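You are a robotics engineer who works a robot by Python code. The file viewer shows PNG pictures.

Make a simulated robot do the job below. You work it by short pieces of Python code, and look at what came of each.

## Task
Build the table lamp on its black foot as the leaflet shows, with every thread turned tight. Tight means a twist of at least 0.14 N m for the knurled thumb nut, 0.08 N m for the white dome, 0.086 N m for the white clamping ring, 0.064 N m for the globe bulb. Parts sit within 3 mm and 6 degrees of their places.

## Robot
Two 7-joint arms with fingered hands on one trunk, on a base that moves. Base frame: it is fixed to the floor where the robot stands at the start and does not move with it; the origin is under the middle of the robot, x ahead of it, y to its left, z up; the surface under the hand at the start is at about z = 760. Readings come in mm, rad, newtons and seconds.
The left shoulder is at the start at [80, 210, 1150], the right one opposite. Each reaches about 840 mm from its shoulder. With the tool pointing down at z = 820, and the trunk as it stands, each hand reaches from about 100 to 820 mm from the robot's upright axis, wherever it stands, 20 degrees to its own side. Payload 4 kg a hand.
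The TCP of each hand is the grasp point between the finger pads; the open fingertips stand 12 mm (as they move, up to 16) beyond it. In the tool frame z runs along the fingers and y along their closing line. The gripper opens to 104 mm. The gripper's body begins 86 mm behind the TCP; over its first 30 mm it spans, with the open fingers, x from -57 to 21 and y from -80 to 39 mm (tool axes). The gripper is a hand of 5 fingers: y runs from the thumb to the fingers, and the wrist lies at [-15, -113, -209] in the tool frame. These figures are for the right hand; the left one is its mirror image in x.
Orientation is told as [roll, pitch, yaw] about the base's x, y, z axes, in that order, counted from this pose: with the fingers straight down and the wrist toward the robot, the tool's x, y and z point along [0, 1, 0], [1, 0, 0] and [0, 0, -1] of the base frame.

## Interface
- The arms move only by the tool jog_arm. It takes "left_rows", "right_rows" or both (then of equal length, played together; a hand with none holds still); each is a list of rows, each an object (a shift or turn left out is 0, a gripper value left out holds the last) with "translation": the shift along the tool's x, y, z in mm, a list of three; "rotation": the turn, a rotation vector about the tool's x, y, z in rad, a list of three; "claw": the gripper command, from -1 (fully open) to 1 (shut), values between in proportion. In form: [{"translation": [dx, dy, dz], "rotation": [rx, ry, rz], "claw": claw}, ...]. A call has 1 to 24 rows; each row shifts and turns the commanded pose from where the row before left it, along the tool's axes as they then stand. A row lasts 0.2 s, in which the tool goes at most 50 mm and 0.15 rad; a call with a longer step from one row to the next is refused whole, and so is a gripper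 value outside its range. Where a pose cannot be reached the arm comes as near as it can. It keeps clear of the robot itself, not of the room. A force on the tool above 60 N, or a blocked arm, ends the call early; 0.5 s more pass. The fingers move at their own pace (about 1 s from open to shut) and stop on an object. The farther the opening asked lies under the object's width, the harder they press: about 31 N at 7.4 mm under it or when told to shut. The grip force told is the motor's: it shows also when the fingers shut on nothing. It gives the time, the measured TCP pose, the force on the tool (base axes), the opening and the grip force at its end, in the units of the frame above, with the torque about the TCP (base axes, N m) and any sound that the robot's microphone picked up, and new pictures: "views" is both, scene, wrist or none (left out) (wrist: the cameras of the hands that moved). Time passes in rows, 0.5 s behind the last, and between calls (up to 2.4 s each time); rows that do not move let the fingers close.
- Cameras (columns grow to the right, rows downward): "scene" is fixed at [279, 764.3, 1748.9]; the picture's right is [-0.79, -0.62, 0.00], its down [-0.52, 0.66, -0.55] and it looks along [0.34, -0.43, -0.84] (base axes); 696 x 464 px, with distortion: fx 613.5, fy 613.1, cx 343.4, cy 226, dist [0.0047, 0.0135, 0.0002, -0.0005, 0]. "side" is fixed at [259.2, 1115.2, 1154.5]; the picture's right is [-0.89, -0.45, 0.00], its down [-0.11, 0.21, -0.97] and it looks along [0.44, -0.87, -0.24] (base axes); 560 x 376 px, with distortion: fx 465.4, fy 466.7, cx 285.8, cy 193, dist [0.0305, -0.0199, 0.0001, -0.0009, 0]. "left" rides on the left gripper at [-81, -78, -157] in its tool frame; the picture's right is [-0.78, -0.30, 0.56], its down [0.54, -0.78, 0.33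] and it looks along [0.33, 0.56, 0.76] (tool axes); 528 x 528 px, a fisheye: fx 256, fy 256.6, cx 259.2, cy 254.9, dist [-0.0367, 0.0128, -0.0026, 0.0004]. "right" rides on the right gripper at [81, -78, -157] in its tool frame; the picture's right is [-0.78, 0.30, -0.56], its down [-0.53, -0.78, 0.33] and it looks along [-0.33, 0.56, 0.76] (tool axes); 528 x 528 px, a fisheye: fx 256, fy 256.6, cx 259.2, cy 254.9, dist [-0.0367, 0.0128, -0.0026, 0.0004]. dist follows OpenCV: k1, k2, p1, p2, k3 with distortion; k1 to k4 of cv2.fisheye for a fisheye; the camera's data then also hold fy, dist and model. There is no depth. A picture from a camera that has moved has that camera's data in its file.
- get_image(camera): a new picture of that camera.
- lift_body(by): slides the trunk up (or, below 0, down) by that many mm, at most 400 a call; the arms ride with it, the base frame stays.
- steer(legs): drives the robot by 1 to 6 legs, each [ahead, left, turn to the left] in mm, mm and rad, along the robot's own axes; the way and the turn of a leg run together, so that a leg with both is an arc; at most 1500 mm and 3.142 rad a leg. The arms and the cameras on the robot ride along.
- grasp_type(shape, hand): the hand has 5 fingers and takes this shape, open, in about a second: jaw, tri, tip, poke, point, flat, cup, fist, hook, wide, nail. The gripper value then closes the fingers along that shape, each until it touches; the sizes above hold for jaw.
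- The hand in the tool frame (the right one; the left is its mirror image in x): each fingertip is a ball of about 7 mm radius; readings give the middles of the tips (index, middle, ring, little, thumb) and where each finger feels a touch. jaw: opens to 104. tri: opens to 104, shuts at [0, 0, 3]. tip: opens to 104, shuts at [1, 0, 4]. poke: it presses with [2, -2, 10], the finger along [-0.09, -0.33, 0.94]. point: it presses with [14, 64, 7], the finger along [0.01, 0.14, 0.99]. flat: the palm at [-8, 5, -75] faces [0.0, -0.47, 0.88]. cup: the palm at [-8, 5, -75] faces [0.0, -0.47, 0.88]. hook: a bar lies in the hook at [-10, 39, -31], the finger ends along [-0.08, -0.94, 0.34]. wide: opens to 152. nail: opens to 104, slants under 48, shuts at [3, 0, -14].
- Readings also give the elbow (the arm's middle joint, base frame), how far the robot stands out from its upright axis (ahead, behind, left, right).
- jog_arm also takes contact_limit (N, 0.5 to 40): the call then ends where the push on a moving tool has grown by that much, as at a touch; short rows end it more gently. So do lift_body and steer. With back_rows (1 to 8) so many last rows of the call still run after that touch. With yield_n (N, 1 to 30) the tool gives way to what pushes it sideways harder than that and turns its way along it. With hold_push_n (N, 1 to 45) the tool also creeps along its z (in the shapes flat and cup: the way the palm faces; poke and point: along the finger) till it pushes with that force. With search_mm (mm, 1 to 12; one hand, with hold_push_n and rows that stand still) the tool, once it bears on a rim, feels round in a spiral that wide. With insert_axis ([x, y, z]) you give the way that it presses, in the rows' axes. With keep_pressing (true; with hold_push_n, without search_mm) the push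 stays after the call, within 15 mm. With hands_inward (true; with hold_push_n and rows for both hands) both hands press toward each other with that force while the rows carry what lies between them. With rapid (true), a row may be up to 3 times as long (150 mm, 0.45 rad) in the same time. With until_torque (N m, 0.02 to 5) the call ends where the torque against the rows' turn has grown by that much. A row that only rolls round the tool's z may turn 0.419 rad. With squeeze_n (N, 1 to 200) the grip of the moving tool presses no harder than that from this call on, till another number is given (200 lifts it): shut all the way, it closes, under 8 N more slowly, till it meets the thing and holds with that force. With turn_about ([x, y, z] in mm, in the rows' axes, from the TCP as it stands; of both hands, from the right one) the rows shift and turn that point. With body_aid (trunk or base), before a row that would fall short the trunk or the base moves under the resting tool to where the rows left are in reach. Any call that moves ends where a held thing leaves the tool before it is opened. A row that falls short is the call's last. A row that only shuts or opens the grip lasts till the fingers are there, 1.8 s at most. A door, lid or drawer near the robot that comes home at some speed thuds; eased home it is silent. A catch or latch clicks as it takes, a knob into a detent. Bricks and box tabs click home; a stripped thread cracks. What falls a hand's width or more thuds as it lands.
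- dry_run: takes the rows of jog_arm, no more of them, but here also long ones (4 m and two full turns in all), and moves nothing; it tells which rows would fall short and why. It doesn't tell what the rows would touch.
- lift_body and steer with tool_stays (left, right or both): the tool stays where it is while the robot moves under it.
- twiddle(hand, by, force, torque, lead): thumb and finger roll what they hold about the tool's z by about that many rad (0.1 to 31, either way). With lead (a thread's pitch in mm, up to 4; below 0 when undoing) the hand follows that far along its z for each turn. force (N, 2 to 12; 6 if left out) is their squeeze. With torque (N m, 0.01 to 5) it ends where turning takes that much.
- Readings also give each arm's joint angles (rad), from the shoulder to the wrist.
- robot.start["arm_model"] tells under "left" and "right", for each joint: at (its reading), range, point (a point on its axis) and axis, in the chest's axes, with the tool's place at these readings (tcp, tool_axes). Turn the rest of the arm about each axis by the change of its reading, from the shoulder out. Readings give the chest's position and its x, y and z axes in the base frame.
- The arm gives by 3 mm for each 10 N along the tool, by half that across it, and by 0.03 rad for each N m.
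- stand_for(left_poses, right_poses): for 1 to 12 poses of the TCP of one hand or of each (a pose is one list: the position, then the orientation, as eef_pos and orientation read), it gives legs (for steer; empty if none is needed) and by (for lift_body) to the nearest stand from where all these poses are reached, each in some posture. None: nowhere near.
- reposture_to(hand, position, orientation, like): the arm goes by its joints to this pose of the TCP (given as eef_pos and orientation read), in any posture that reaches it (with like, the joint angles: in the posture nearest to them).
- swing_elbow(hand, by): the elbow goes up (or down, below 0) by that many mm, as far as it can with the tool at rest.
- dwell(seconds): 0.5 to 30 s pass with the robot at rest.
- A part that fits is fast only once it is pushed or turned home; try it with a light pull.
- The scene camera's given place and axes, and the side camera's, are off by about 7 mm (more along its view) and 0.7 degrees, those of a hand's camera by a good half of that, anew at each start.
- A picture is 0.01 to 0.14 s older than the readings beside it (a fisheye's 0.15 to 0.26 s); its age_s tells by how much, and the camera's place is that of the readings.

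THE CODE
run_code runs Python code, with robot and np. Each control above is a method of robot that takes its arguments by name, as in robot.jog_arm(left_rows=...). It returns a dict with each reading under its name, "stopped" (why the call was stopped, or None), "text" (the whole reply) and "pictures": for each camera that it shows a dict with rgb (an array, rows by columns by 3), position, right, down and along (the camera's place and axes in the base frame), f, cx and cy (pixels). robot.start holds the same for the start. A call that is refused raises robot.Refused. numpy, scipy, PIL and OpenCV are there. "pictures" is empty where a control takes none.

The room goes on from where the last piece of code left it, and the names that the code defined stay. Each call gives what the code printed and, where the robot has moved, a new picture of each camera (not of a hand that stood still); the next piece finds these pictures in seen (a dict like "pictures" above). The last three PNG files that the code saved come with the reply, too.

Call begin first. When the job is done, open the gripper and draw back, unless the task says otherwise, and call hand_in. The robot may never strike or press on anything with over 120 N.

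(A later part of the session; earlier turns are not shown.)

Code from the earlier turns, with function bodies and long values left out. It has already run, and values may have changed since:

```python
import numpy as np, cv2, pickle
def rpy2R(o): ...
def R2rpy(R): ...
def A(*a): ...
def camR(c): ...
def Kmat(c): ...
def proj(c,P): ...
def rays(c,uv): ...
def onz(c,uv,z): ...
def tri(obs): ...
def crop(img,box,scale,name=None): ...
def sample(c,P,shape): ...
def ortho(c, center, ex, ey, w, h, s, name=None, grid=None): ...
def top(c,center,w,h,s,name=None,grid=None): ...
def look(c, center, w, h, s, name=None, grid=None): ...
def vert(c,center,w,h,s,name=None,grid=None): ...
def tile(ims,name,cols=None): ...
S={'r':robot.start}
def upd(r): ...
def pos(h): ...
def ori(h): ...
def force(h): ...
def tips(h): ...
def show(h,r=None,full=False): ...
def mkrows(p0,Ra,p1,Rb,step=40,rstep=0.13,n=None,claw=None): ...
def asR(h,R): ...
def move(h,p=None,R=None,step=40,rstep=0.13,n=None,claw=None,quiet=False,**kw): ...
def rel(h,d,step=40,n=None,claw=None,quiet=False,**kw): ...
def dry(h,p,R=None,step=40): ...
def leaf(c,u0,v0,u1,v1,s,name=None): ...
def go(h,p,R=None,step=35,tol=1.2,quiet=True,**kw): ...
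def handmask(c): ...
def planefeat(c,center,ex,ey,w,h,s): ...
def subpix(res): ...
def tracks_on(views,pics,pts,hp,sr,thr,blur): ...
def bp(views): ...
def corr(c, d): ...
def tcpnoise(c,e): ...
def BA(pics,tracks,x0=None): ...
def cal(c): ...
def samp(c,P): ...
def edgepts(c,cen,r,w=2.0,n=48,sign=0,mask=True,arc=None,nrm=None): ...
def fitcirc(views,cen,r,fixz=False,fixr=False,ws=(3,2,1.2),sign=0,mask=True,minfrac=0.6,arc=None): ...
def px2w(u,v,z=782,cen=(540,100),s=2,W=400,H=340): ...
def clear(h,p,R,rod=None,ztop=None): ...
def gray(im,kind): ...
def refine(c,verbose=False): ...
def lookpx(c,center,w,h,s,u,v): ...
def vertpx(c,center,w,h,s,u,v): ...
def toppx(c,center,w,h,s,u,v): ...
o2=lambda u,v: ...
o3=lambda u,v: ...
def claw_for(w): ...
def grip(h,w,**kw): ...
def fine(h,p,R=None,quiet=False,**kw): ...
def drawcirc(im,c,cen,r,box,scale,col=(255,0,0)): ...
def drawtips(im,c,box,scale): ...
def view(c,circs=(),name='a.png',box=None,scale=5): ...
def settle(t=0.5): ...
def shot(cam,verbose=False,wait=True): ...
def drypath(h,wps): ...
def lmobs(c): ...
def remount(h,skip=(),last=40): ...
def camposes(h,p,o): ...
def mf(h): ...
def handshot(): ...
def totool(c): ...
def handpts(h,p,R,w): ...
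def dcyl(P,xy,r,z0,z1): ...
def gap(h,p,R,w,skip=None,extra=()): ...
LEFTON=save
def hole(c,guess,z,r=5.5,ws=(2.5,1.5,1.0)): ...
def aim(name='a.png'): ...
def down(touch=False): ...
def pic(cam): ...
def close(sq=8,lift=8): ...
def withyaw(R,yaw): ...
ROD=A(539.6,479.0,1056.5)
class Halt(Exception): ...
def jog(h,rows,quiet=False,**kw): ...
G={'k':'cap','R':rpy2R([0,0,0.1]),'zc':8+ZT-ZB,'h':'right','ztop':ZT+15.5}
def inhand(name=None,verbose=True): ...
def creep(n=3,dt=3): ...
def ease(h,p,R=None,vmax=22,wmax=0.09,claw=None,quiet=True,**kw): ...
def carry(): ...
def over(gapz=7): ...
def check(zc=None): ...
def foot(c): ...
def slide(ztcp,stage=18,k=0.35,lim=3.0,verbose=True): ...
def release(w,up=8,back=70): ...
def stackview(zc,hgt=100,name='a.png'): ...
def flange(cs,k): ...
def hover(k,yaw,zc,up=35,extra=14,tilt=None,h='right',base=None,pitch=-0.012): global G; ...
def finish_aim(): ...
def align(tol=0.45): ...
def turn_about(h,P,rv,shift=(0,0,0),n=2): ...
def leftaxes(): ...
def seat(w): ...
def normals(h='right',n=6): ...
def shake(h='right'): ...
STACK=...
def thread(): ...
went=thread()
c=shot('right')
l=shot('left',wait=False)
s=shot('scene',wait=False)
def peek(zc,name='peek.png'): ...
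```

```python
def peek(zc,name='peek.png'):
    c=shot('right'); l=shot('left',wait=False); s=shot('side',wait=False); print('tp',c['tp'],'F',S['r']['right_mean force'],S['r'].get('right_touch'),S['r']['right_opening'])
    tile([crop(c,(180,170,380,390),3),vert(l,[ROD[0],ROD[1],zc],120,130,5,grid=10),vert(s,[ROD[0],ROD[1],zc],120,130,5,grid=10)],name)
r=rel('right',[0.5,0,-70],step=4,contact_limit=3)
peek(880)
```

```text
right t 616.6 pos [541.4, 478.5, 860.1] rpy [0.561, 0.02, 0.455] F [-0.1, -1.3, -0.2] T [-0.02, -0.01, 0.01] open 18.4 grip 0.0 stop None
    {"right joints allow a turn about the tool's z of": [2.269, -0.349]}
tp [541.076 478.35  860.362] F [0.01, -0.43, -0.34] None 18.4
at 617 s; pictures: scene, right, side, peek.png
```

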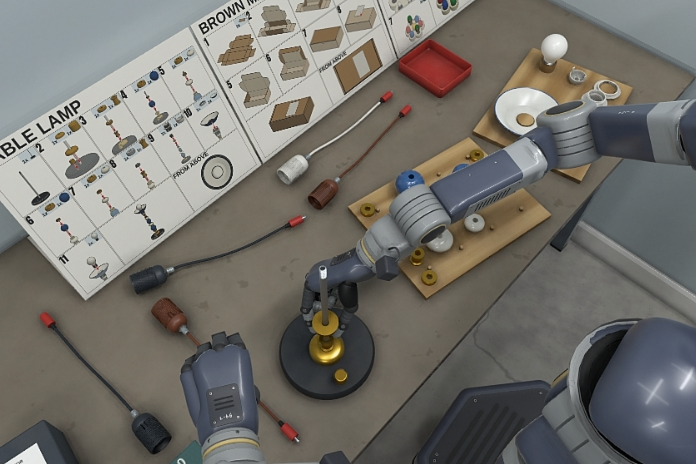

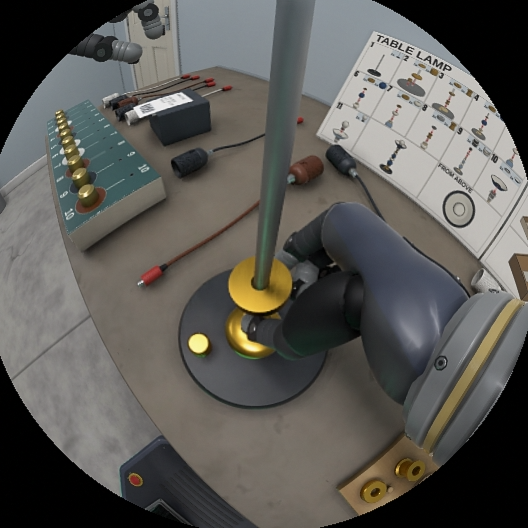

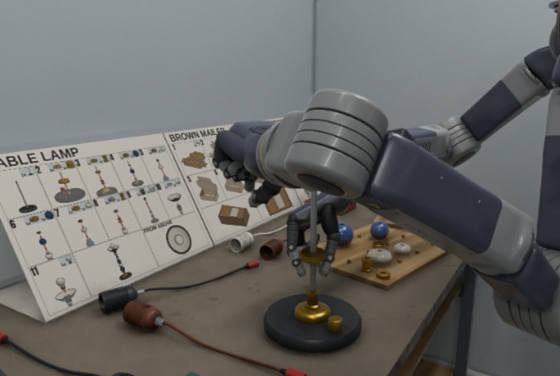

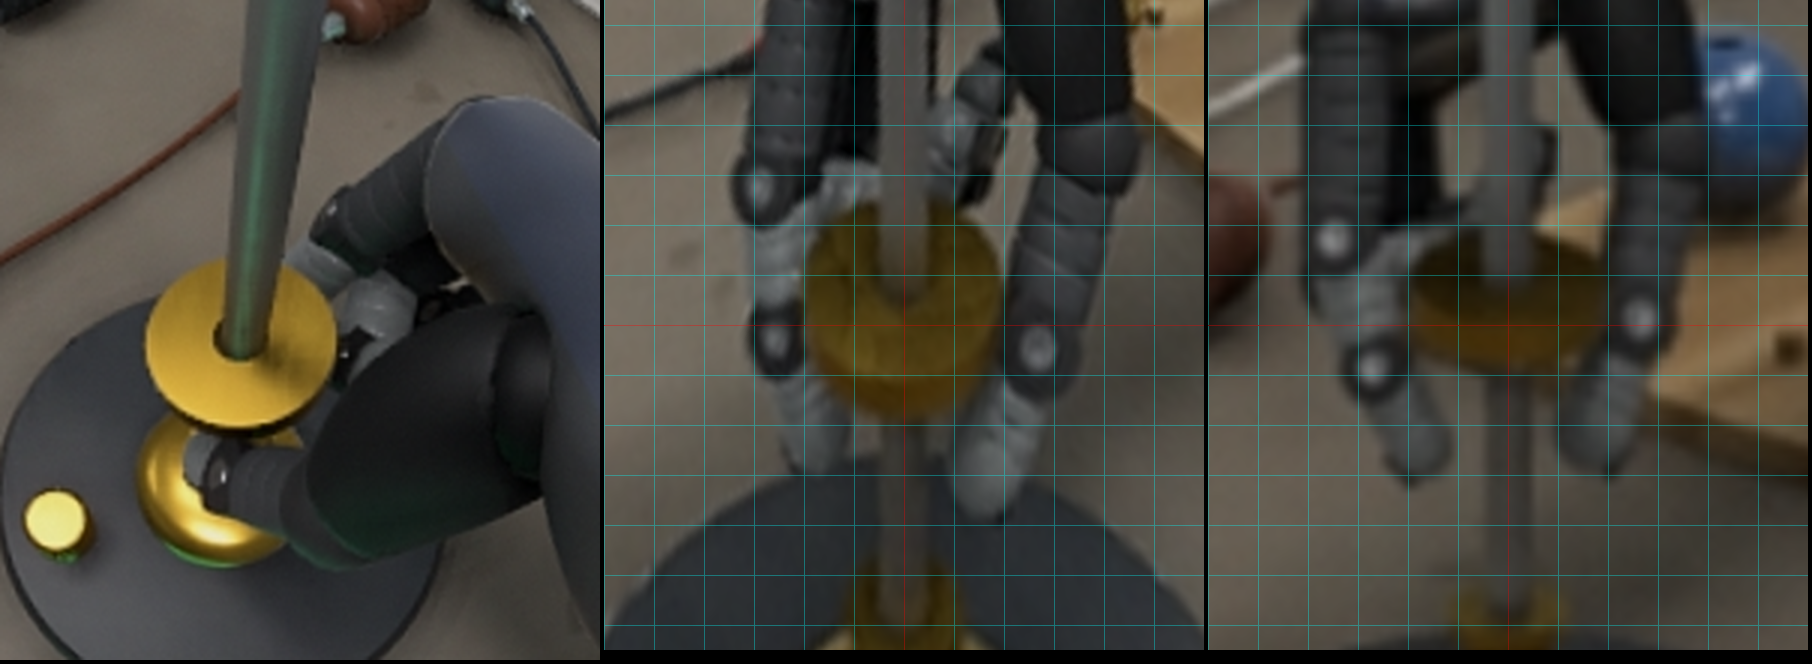

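```python
r=rel('right',[0,0,-16],step=4,contact_limit=3,quiet=True)
r=upd(robot.jog_arm(right_rows=[{'claw':claw_for(30)}])); show('right')
r=rel('right',[0,0,-28],step=3,contact_limit=3)
peek(830)
```

```text
right t 619.1 pos [542.1, 478.8, 844.3] rpy [0.561, 0.02, 0.455] F [0.6, 0.1, -0.7] T [0.01, -0.01, 0.0] open 27.9 grip 0.0 stop None
    {'left_mean force': [-0.05, -0.17, 0.0], 'right_mean force': [0.3, -0.36, -0.36], 'right_touch': [None, [-3.3, 1.3, -28.6], None, None, None], "right joints allow a turn about the tool's z of": [2.094, -0.349]}
right t 621.5 pos [541.8, 478.5, 816.5] rpy [0.561, 0.02, 0.455] F [1.1, 0.5, -0.2] T [0.01, -0.02, -0.01] open 29.2 grip 0.1 stop None
    {"right joints allow a turn about the tool's z of": [2.094, -0.349]}
tp [541.413 478.571 816.544] F [0.4, -0.21, -0.37] [None, [-3.3, 4.7, -30.0], None, None, None] 29.2
at 622 s; pictures: scene, right, side, peek.png
```

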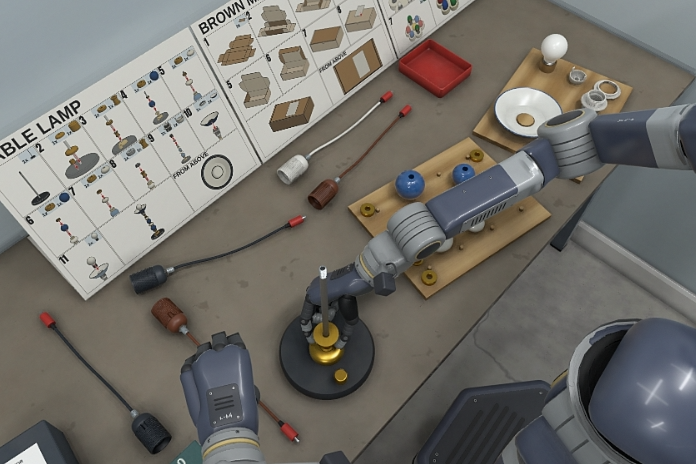

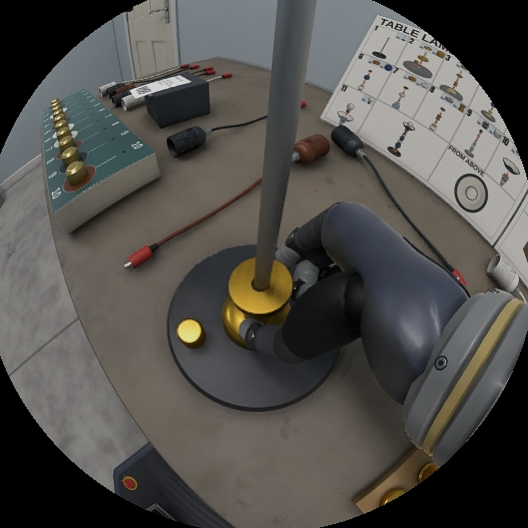

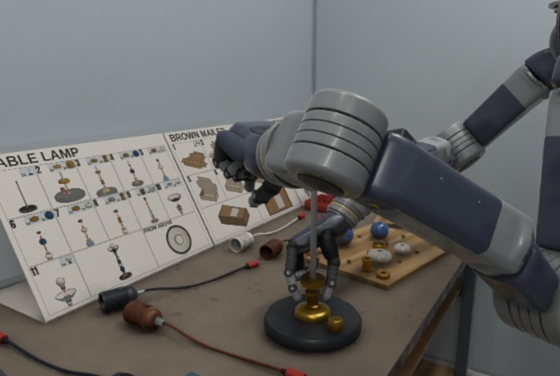

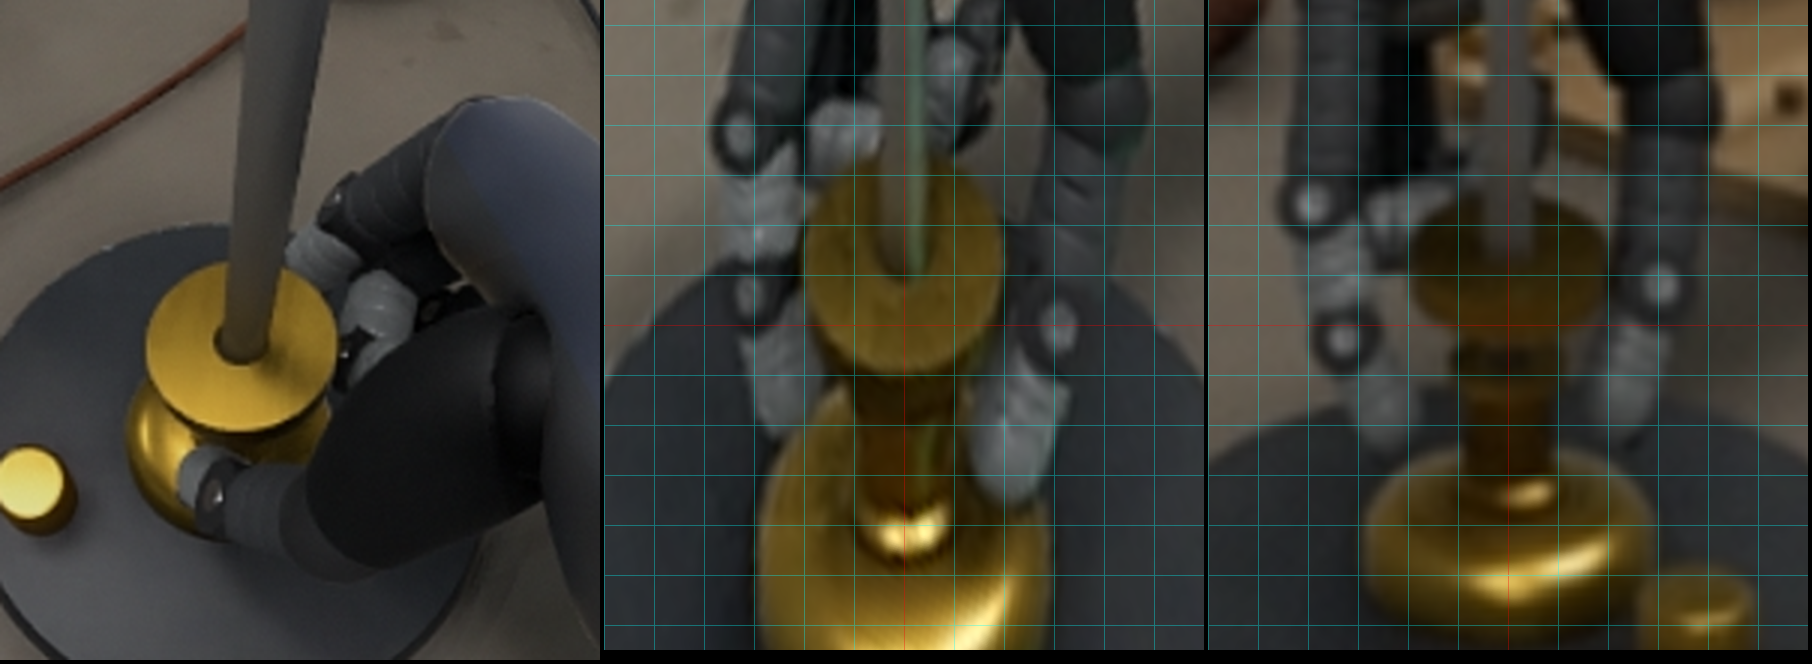

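```python
r=rel('right',[0,0,-4],step=2,contact_limit=3,quiet=True)
r=upd(robot.jog_arm(right_rows=[{'claw':claw_for(56)}]))
R=ori('right'); lat=R[:,0]*A(1,1,0); lat/=np.linalg.norm(lat)
r=rel('right',-lat*14,step=2,contact_limit=3); r=rel('right',-lat*56+A(0,0,25),step=10,contact_limit=4)
STACK=834.5; stackview(830); print(foot(shot('right')))
```

```text
right t 625.6 pos [547.6, 466.2, 812.4] rpy [0.561, 0.02, 0.455] F [-0.1, -0.2, 0.0] T [-0.01, -0.03, -0.01] open 56.0 grip 0.1 stop None
    {"right joints allow a turn about the tool's z of": [2.094, -0.175]}
right t 628.5 pos [571.5, 414.1, 836.7] rpy [0.561, 0.02, 0.455] F [-0.4, -0.8, 0.4] T [0.0, -0.02, 0.01] open 56.0 grip 0.1 stop None
    {"right joints allow a turn about the tool's z of": [2.269, -0.175]}
(array([539.504, 478.846, 778.5  ,  79.02 ]), np.float64(0.30156842749241974))
at 629 s; pictures: scene, right, side, a.png
```

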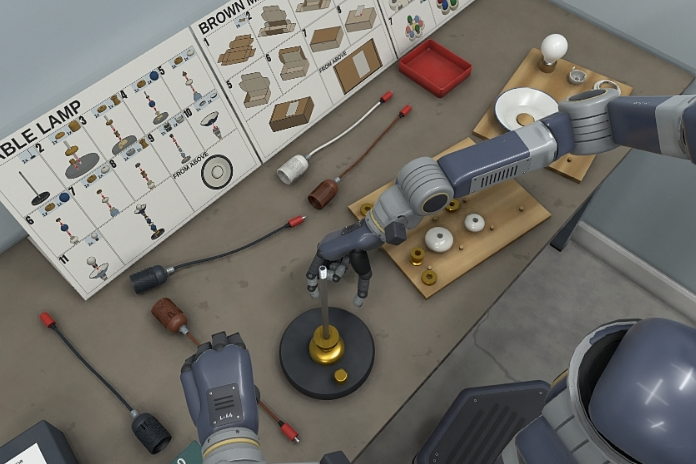

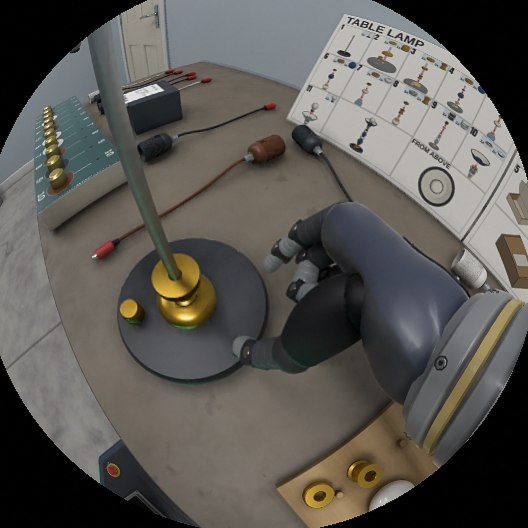

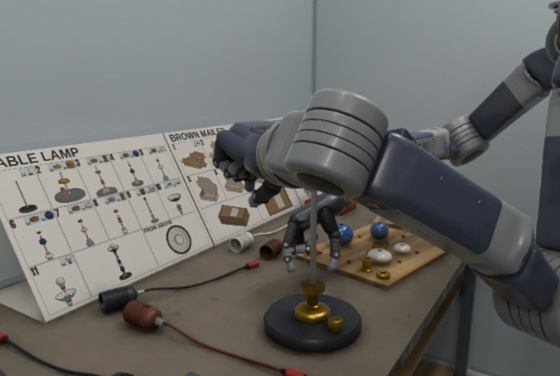

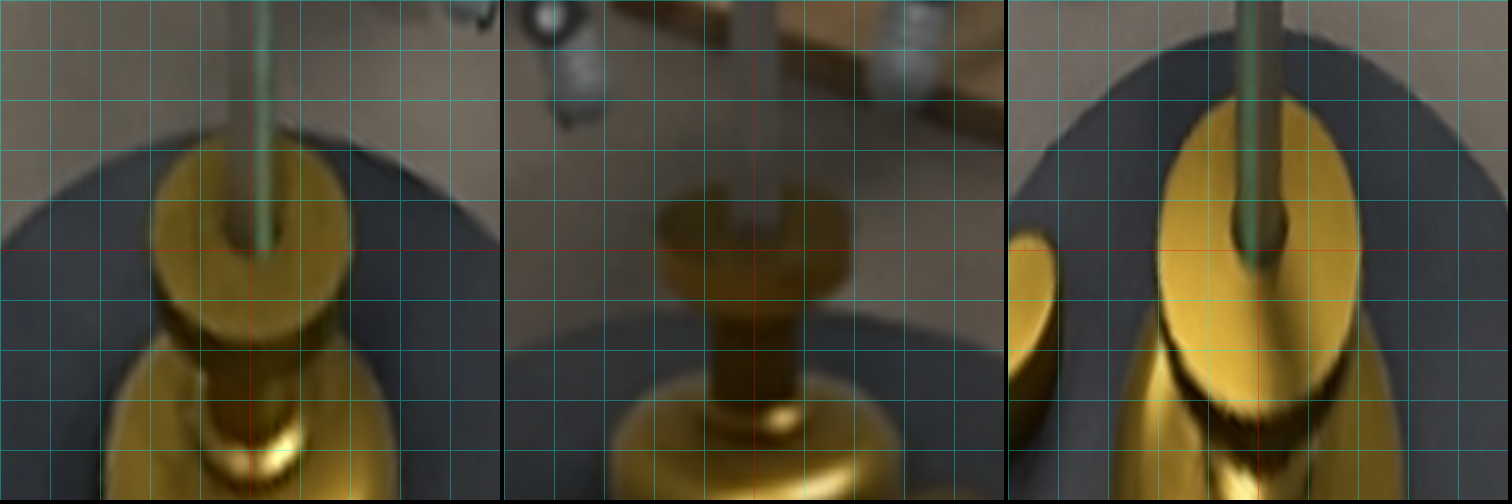

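```python
def hole(c,guess,z,r=5.5,ws=(2.5,1.5,1.0)):
    x,n,e=fitcirc([c],[guess[0],guess[1],z],r,fixz=True,mask=False,ws=ws,minfrac=0.4); return x,e
c=hover('bigB',0.3,24.5,up=55,extra=14)
c=down(False); finish_aim()
```

```text
gap (np.float64(27.7), 'dB')
right t 635.4 pos [622.4, 125.8, 851.4] rpy [0.562, -0.01, 0.303] F [0.2, 0.8, -0.3] T [-0.01, -0.01, 0.0] open 68.2 grip 0.0 stop None
    {"right joints allow a turn about the tool's z of": [2.967, -1.745]}
elbow [265.1, -141.1, 1024.0] q [1.129, 0.869, -1.534, 1.436, 1.45, -0.855, -0.03]
refine n 102 table 5 e [-0.049 -0.179  1.167 -0.845  0.706 -1.018] sd [0.164 0.183 0.228]
hole [622.562 126.847 823.7     5.52 ] 0.1 vs [622.63  127.041 823.621] to go [  1.359  -0.417 -53.284] rot err [-0.002 -0.002 -0.002]
refine n 85 table 4 e [-0.504 -0.105  0.16  -0.441 -0.147  0.312] sd [0.162 0.18  0.208]
hole [622.657 126.834 823.7     5.629] 0.1 vs [622.63  127.041 823.621] to go [-0.614 -0.042 -4.31 ] rot err [-0.002 -0.002 -0.002]
right t 640.2 pos [624.2, 124.5, 799.4] rpy [0.562, -0.01, 0.303] F [1.2, 0.2, 1.5] T [-0.01, 0.02, 0.01] open 68.5 grip 0.1 stop None
    {'right_touch': [None, [-6.8, 1.1, -24.6], None, None, None], "right joints allow a turn about the tool's z of": [2.793, -1.396]}
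refine n 85 table 5 e [-0.716  0.005  0.924 -1.584  0.02  -0.14 ] sd [0.157 0.18  0.197]
hole [621.968 127.74  823.7     5.471] 0.09 vs [622.63  127.041 823.621] to go [-0.853  0.74  -0.406] rot err [-0.001 -0.002 -0.002]
refine n 86 table 5 e [-0.482 -0.487 -0.472 -1.475  0.333 -1.478] sd [0.158 0.18  0.201]
hole [621.91  127.869 823.7     5.582] 0.1 vs [622.63  127.041 823.621] to go [-0.181  1.055  0.053] rot err [-0.002 -0.002 -0.002]
at 642 s; pictures: scene, right, side, a.png
```

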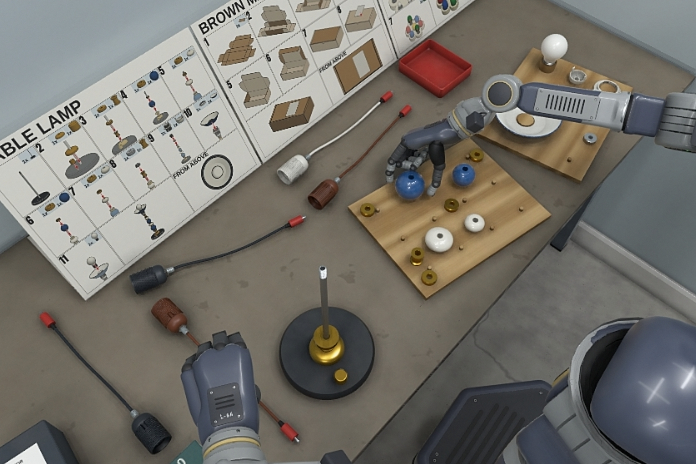

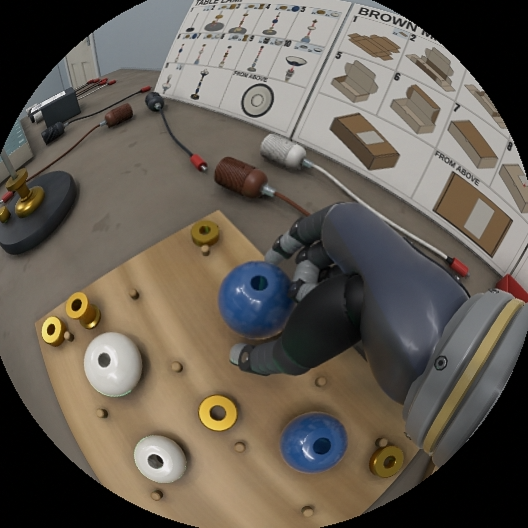

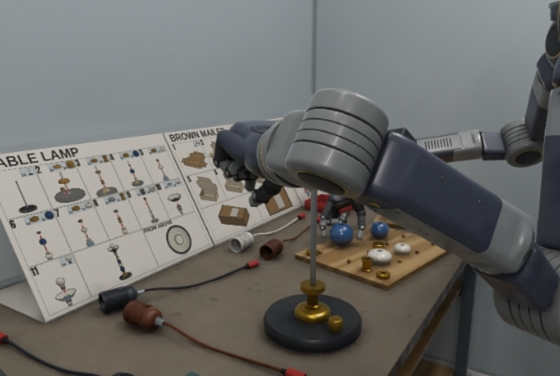

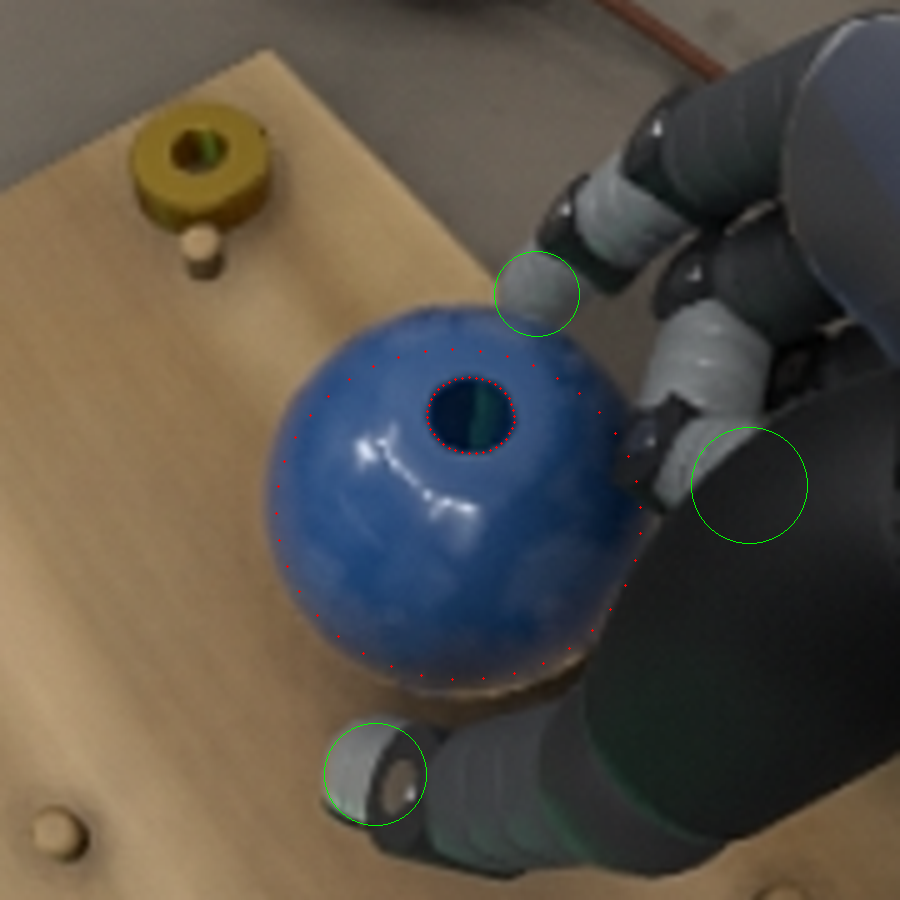

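```python
G['zc']=25.8
r=rel('right',[0,0,1.5],n=1,quiet=True); c=aim(); finish_aim()
close(12,4); normals(); shake(); ims=creep(2,2); tile(ims,'b.png')
```

```text
refine n 85 table 5 e [-0.674 -0.118  0.237 -1.362 -0.498 -1.192] sd [0.158 0.181 0.2  ]
hole [621.551 128.191 823.7     5.607] 0.1 vs [622.63  127.041 823.621] to go [-0.173  1.471  0.828] rot err [-0.001 -0.002 -0.002]
refine n 83 table 4 e [-0.081  0.344  0.512 -0.794 -0.092 -1.343] sd [0.161 0.184 0.208]
hole [621.668 128.307 823.7     5.597] 0.11 vs [622.63  127.041 823.621] to go [-0.127 -0.642 -1.211] rot err [-0.002 -0.001 -0.002]
right t 645.4 pos [623.3, 126.1, 799.6] rpy [0.562, -0.01, 0.303] F [0.6, -0.1, -0.5] T [-0.02, -0.01, 0.02] open 51.6 grip 12.3 stop None
    {'left_mean force': [0.06, -0.14, -0.02], 'right_mean force': [0.34, -0.47, 0.24], 'right_touch': [[0.2, 28.4, 3.2], None, None, None, [-1.1, -30.2, 2.7]], "right joints allow a turn about the tool's z of": [2.793, -1.396]}
closed: hole local [ 12.466  -0.24  -19.126] [621.614 127.749 823.7     5.572] [-0.03  0.35 -0.12] 12.4
lifted [621.9 126.9 803.1] [-0.38 -0.18 -1.42] 50.9 12.5 [[-0.4, 27.9, 2.6], None, None, None, [-1.0, -30.5, 1.8]]
t 648.2 in hand [ 12.471  -0.37  -19.124] r 5.57 e 0.09 world [621.04  127.591 827.253] tp [621.732 127.433 804.43 ] open 50.9 12.4
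touch [[-0.1, 27.9, 2.8], [-0.8, -29.9, 1.9]] tips [[0.4, 32.4, 3.0], [0.7, -35.3, 3.6]] contact minus centre, height [-0.11  0.72]
    [0.0, -0.04, -1.41] [[-0.1, 28.7, 3.4], None, None, None, [-0.6, -30.4, 2.0]]
t 655.2 in hand [ 12.497  -0.07  -19.104] r 5.53 e 0.1 world [621.735 127.433 828.21 ] tp [622.151 127.153 805.387] open 51.0 12.3
    [0.07, 0.01, -1.35] [[0.0, 27.6, 3.2], None, None, None, [-0.9, -30.2, 1.8]]
t 657.7 in hand [ 12.492  -0.014 -19.107] r 5.56 e 0.11 world [621.779 127.452 828.224] tp [622.138 127.16  805.401] open 51.0 12.4
at 658 s; pictures: scene, right, side, a.png, b.png
```

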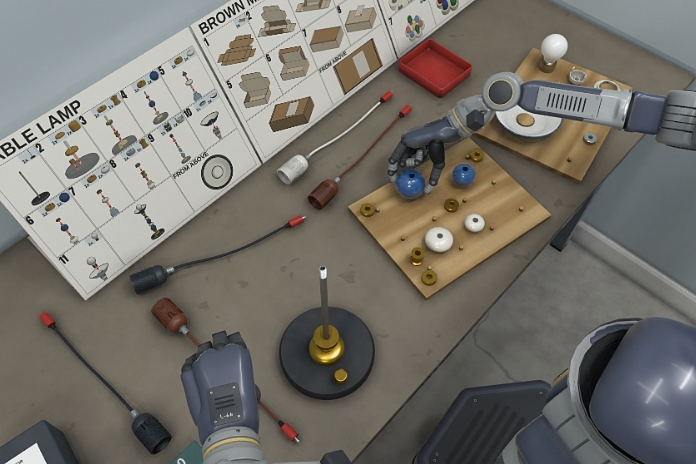

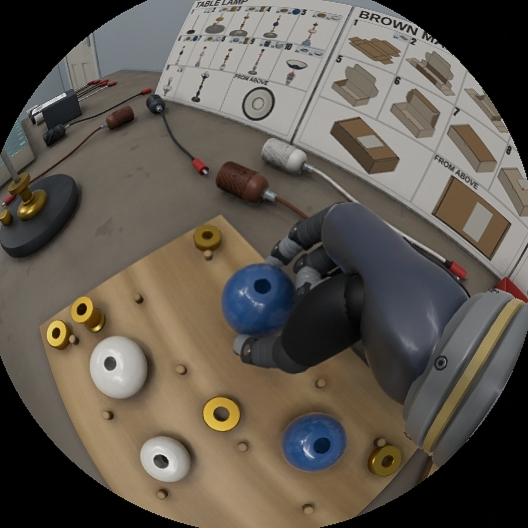

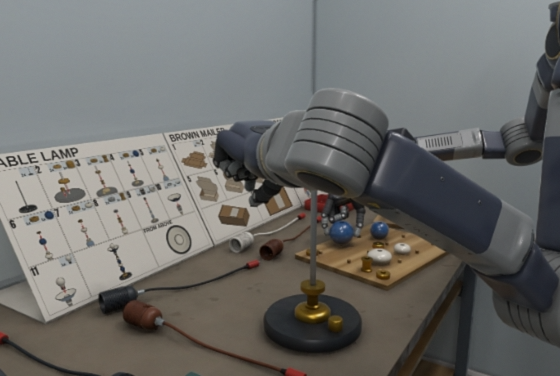

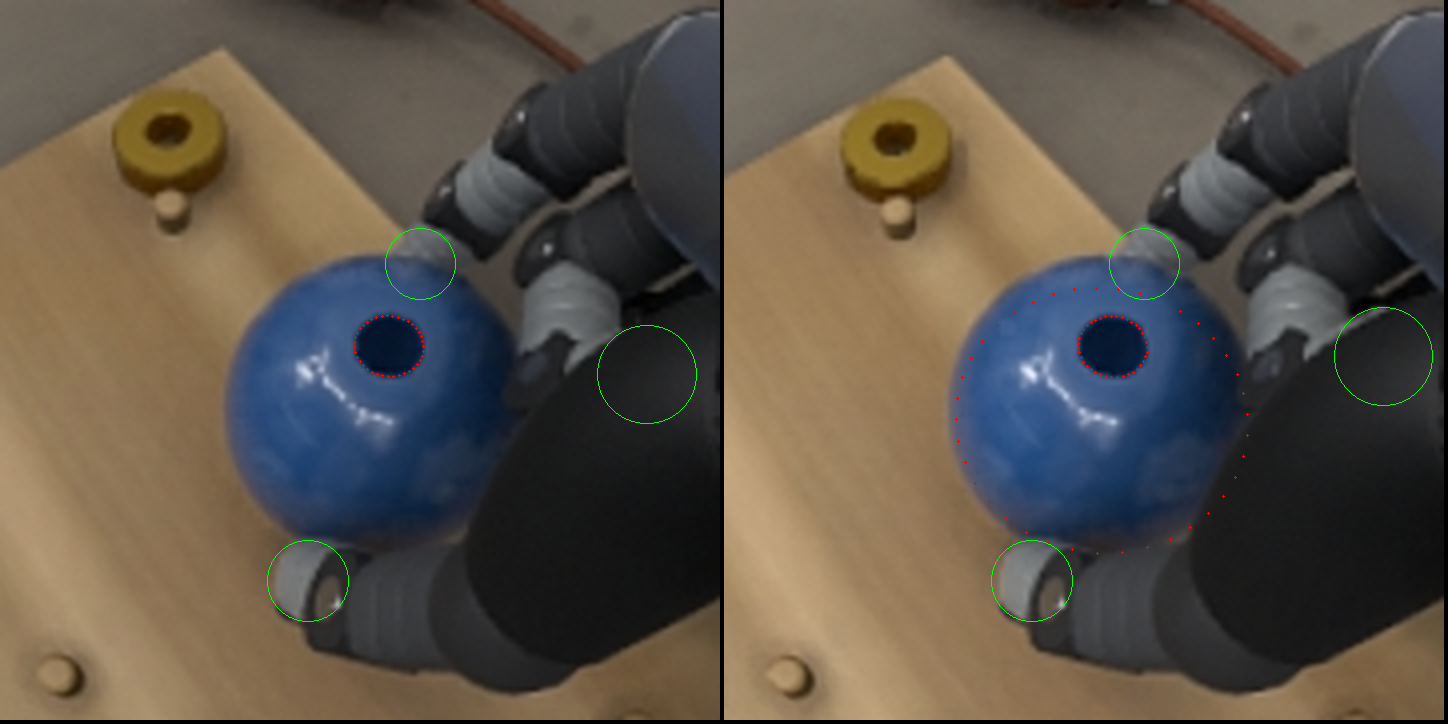

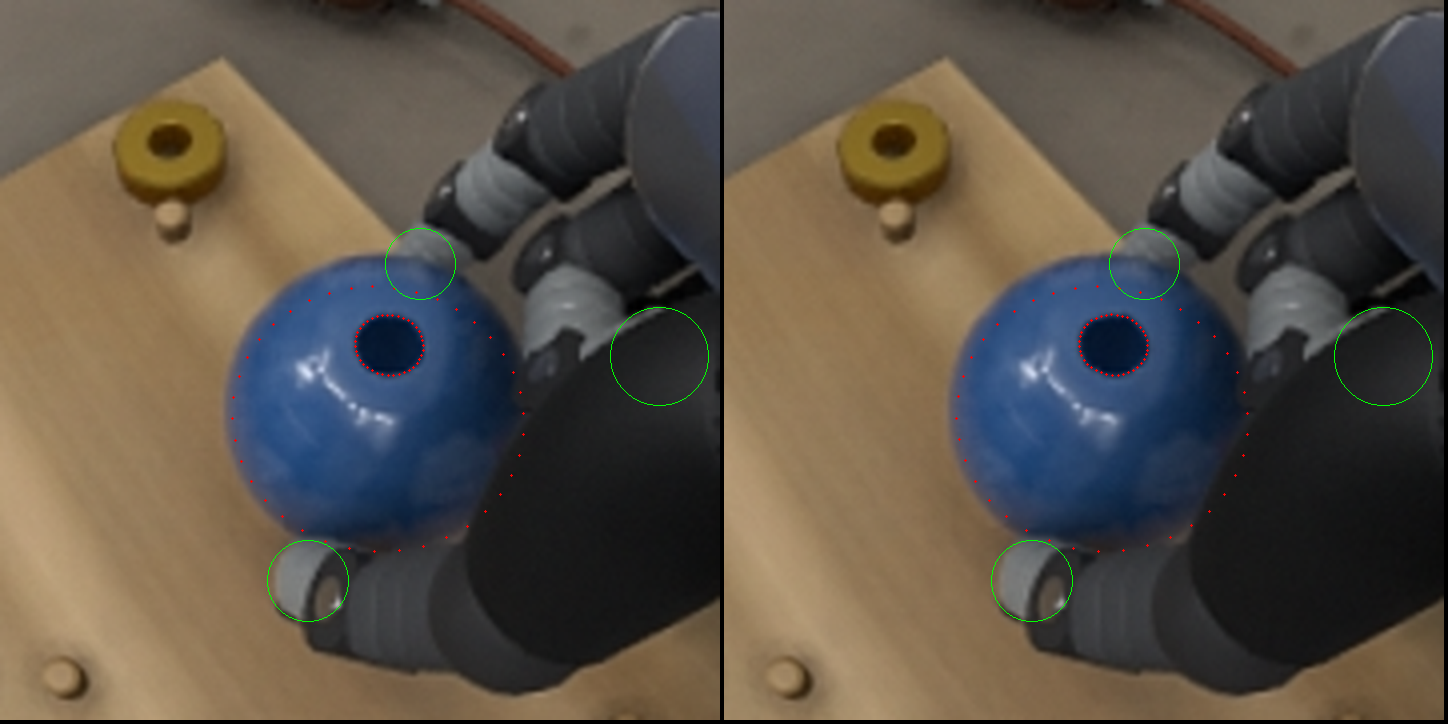

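```python
import inspect
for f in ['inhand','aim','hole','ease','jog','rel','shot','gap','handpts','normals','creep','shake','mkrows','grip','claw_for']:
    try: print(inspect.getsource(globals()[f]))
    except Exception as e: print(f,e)
LEFTON.discard('bigB'); carry(); d=over(7)
```

```text
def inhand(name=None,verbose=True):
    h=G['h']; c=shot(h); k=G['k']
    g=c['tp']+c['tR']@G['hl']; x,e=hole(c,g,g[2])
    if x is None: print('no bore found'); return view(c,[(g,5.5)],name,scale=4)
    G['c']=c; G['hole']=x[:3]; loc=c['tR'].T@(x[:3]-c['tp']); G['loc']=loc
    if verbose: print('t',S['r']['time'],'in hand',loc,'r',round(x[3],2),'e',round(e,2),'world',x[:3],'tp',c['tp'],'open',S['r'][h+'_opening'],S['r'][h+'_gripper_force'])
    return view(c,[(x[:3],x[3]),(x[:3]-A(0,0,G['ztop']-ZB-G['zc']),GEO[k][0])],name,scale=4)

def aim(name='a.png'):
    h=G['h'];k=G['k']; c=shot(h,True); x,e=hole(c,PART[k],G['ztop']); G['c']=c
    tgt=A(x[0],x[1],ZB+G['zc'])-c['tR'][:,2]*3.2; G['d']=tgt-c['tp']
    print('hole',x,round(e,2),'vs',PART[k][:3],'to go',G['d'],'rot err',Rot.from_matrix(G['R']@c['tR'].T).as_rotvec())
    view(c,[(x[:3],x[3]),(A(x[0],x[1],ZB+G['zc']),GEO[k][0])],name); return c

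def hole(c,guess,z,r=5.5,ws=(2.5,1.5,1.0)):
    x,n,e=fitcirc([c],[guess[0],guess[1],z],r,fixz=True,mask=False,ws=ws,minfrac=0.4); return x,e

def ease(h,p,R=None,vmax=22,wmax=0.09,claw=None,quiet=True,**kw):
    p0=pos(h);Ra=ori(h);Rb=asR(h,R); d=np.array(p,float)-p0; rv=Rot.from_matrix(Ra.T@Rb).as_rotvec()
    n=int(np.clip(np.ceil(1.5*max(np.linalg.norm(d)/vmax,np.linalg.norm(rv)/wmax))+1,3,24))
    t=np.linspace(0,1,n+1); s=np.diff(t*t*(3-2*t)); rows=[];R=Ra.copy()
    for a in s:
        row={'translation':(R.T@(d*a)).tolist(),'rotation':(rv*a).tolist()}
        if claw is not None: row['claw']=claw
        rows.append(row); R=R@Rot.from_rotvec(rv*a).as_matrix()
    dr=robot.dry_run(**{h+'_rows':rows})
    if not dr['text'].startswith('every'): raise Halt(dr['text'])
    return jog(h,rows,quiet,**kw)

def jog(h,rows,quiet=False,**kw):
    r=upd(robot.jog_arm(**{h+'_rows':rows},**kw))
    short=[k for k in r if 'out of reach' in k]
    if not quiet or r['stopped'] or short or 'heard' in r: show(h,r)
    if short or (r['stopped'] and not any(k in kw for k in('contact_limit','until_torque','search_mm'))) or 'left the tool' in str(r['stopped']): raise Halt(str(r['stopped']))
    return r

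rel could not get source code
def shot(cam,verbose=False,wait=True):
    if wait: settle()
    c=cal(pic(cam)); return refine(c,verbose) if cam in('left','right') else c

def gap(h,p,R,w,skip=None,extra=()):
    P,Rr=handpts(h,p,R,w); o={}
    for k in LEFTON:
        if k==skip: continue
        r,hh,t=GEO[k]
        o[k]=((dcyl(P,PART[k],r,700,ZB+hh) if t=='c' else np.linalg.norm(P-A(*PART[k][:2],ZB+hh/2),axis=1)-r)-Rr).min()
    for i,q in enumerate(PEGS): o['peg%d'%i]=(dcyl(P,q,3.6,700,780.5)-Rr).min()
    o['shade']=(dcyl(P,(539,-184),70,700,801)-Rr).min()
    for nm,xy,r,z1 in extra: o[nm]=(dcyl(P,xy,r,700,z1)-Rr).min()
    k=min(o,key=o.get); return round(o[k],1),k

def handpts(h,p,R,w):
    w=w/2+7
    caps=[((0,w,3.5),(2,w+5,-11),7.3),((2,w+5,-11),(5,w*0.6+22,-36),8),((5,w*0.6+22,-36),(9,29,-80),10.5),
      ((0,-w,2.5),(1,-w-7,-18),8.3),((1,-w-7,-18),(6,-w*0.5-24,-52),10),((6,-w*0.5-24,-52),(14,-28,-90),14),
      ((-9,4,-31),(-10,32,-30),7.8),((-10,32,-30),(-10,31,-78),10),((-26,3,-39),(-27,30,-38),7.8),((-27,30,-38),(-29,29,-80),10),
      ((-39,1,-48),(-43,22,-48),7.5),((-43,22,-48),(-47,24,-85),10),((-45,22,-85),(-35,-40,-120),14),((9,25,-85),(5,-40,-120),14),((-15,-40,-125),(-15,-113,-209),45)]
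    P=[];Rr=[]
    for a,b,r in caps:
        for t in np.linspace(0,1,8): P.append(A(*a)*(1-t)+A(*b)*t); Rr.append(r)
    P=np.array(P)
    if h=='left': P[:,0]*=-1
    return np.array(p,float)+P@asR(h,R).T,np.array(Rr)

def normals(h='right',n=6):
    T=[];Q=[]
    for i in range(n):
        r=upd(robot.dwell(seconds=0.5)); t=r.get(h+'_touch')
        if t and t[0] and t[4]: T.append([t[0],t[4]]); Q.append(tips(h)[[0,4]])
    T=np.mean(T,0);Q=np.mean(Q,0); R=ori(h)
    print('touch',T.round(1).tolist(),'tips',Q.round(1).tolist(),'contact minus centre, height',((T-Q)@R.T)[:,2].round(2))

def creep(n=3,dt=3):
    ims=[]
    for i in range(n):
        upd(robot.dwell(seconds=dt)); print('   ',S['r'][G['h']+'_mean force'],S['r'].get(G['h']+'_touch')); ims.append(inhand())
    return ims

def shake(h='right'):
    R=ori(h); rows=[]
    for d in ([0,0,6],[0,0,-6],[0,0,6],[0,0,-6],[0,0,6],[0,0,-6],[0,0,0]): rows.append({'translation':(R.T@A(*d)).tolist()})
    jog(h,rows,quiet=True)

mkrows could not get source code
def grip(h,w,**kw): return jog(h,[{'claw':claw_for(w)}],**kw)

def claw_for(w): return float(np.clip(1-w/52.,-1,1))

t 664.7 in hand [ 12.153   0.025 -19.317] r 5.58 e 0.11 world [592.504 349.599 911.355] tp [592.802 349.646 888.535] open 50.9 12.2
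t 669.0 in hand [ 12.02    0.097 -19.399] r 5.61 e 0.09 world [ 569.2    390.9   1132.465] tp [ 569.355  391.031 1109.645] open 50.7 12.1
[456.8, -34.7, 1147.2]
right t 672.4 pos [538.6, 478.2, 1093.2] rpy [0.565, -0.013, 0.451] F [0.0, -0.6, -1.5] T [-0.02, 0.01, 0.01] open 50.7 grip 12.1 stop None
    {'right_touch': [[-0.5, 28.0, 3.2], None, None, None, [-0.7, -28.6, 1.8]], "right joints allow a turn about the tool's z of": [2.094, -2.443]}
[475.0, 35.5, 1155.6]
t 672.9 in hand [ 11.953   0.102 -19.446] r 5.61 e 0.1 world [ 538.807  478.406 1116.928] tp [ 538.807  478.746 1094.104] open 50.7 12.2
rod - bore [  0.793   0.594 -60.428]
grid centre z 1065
at 673 s; pictures: scene, right, side, b.png, a.png
```

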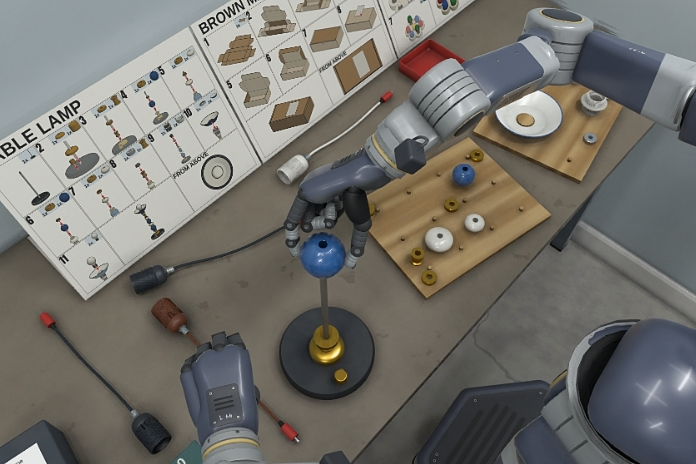

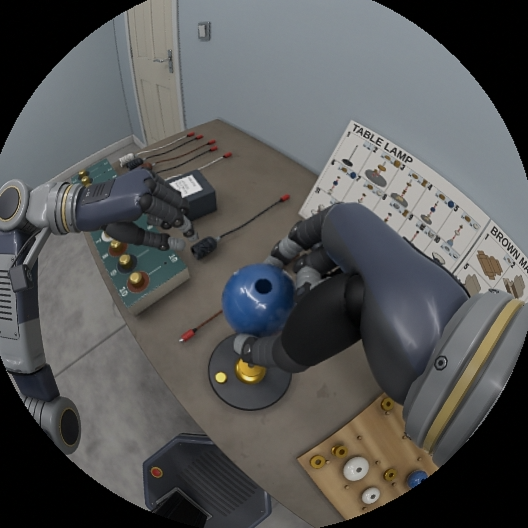

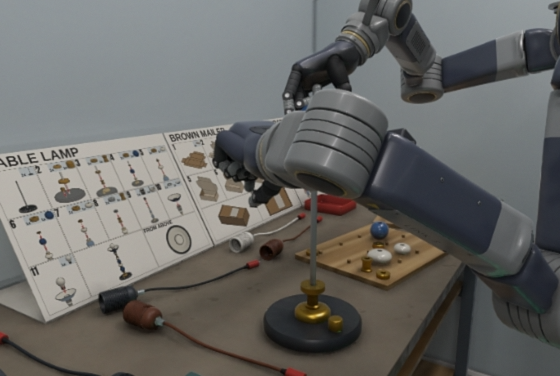

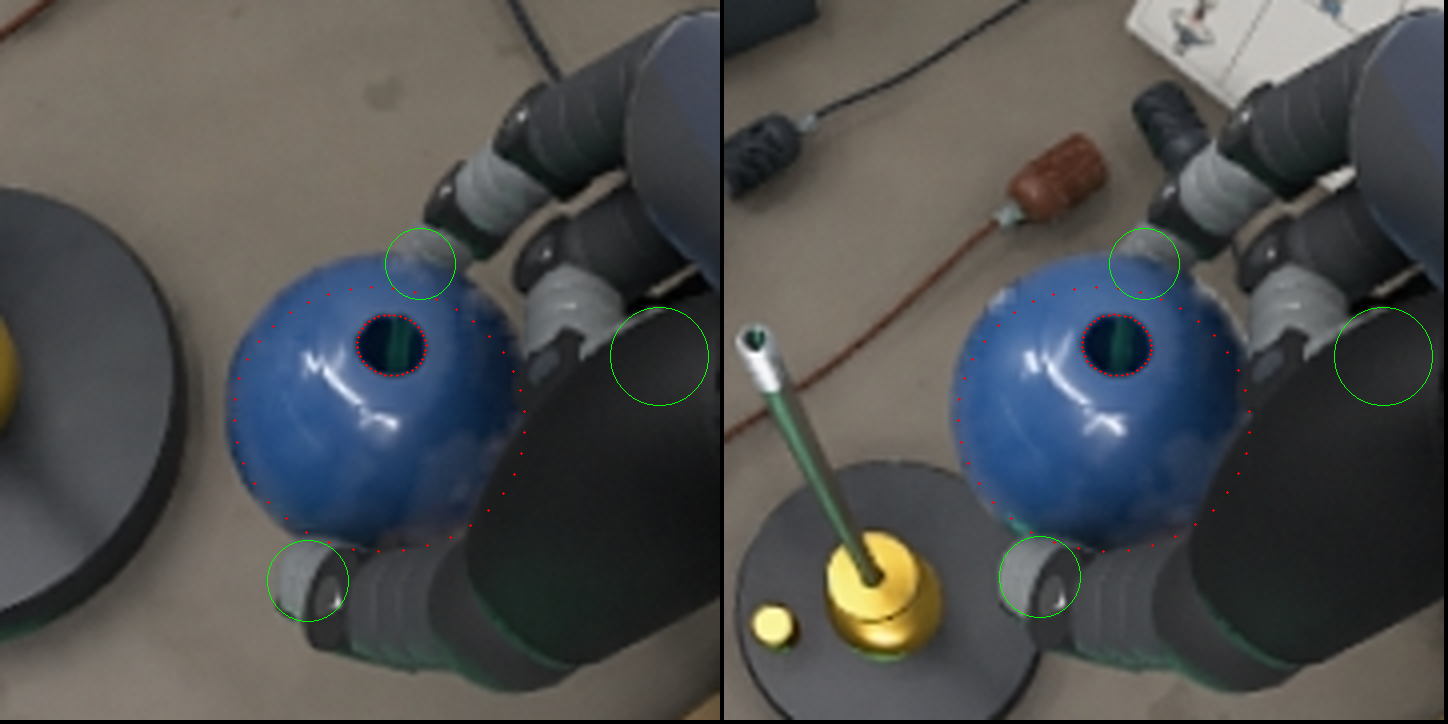

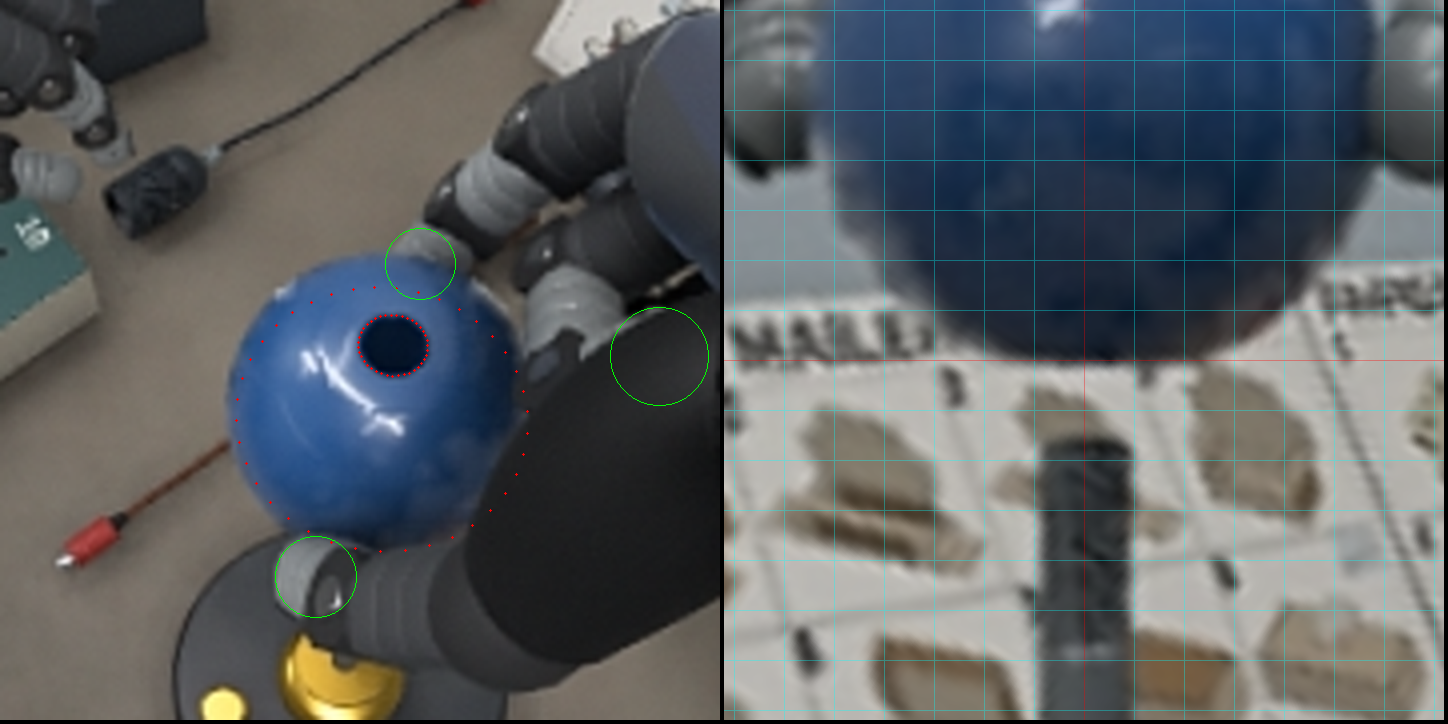

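```python
print(G['l']['position'])
rel('right',[1.2,-0.3,-2.5],n=3,quiet=True); check()
```

```text
[ 378.913  659.177 1088.359]
t 674.2 in hand [ 11.934   0.127 -19.457] r 5.61 e 0.11 world [ 541.017  477.849 1114.267] tp [ 541.007  478.196 1091.444] open 50.7 11.9
rod - bore [ -1.417   1.151 -57.767]
grid centre z 1060
at 674 s; pictures: scene, side, a.png
```

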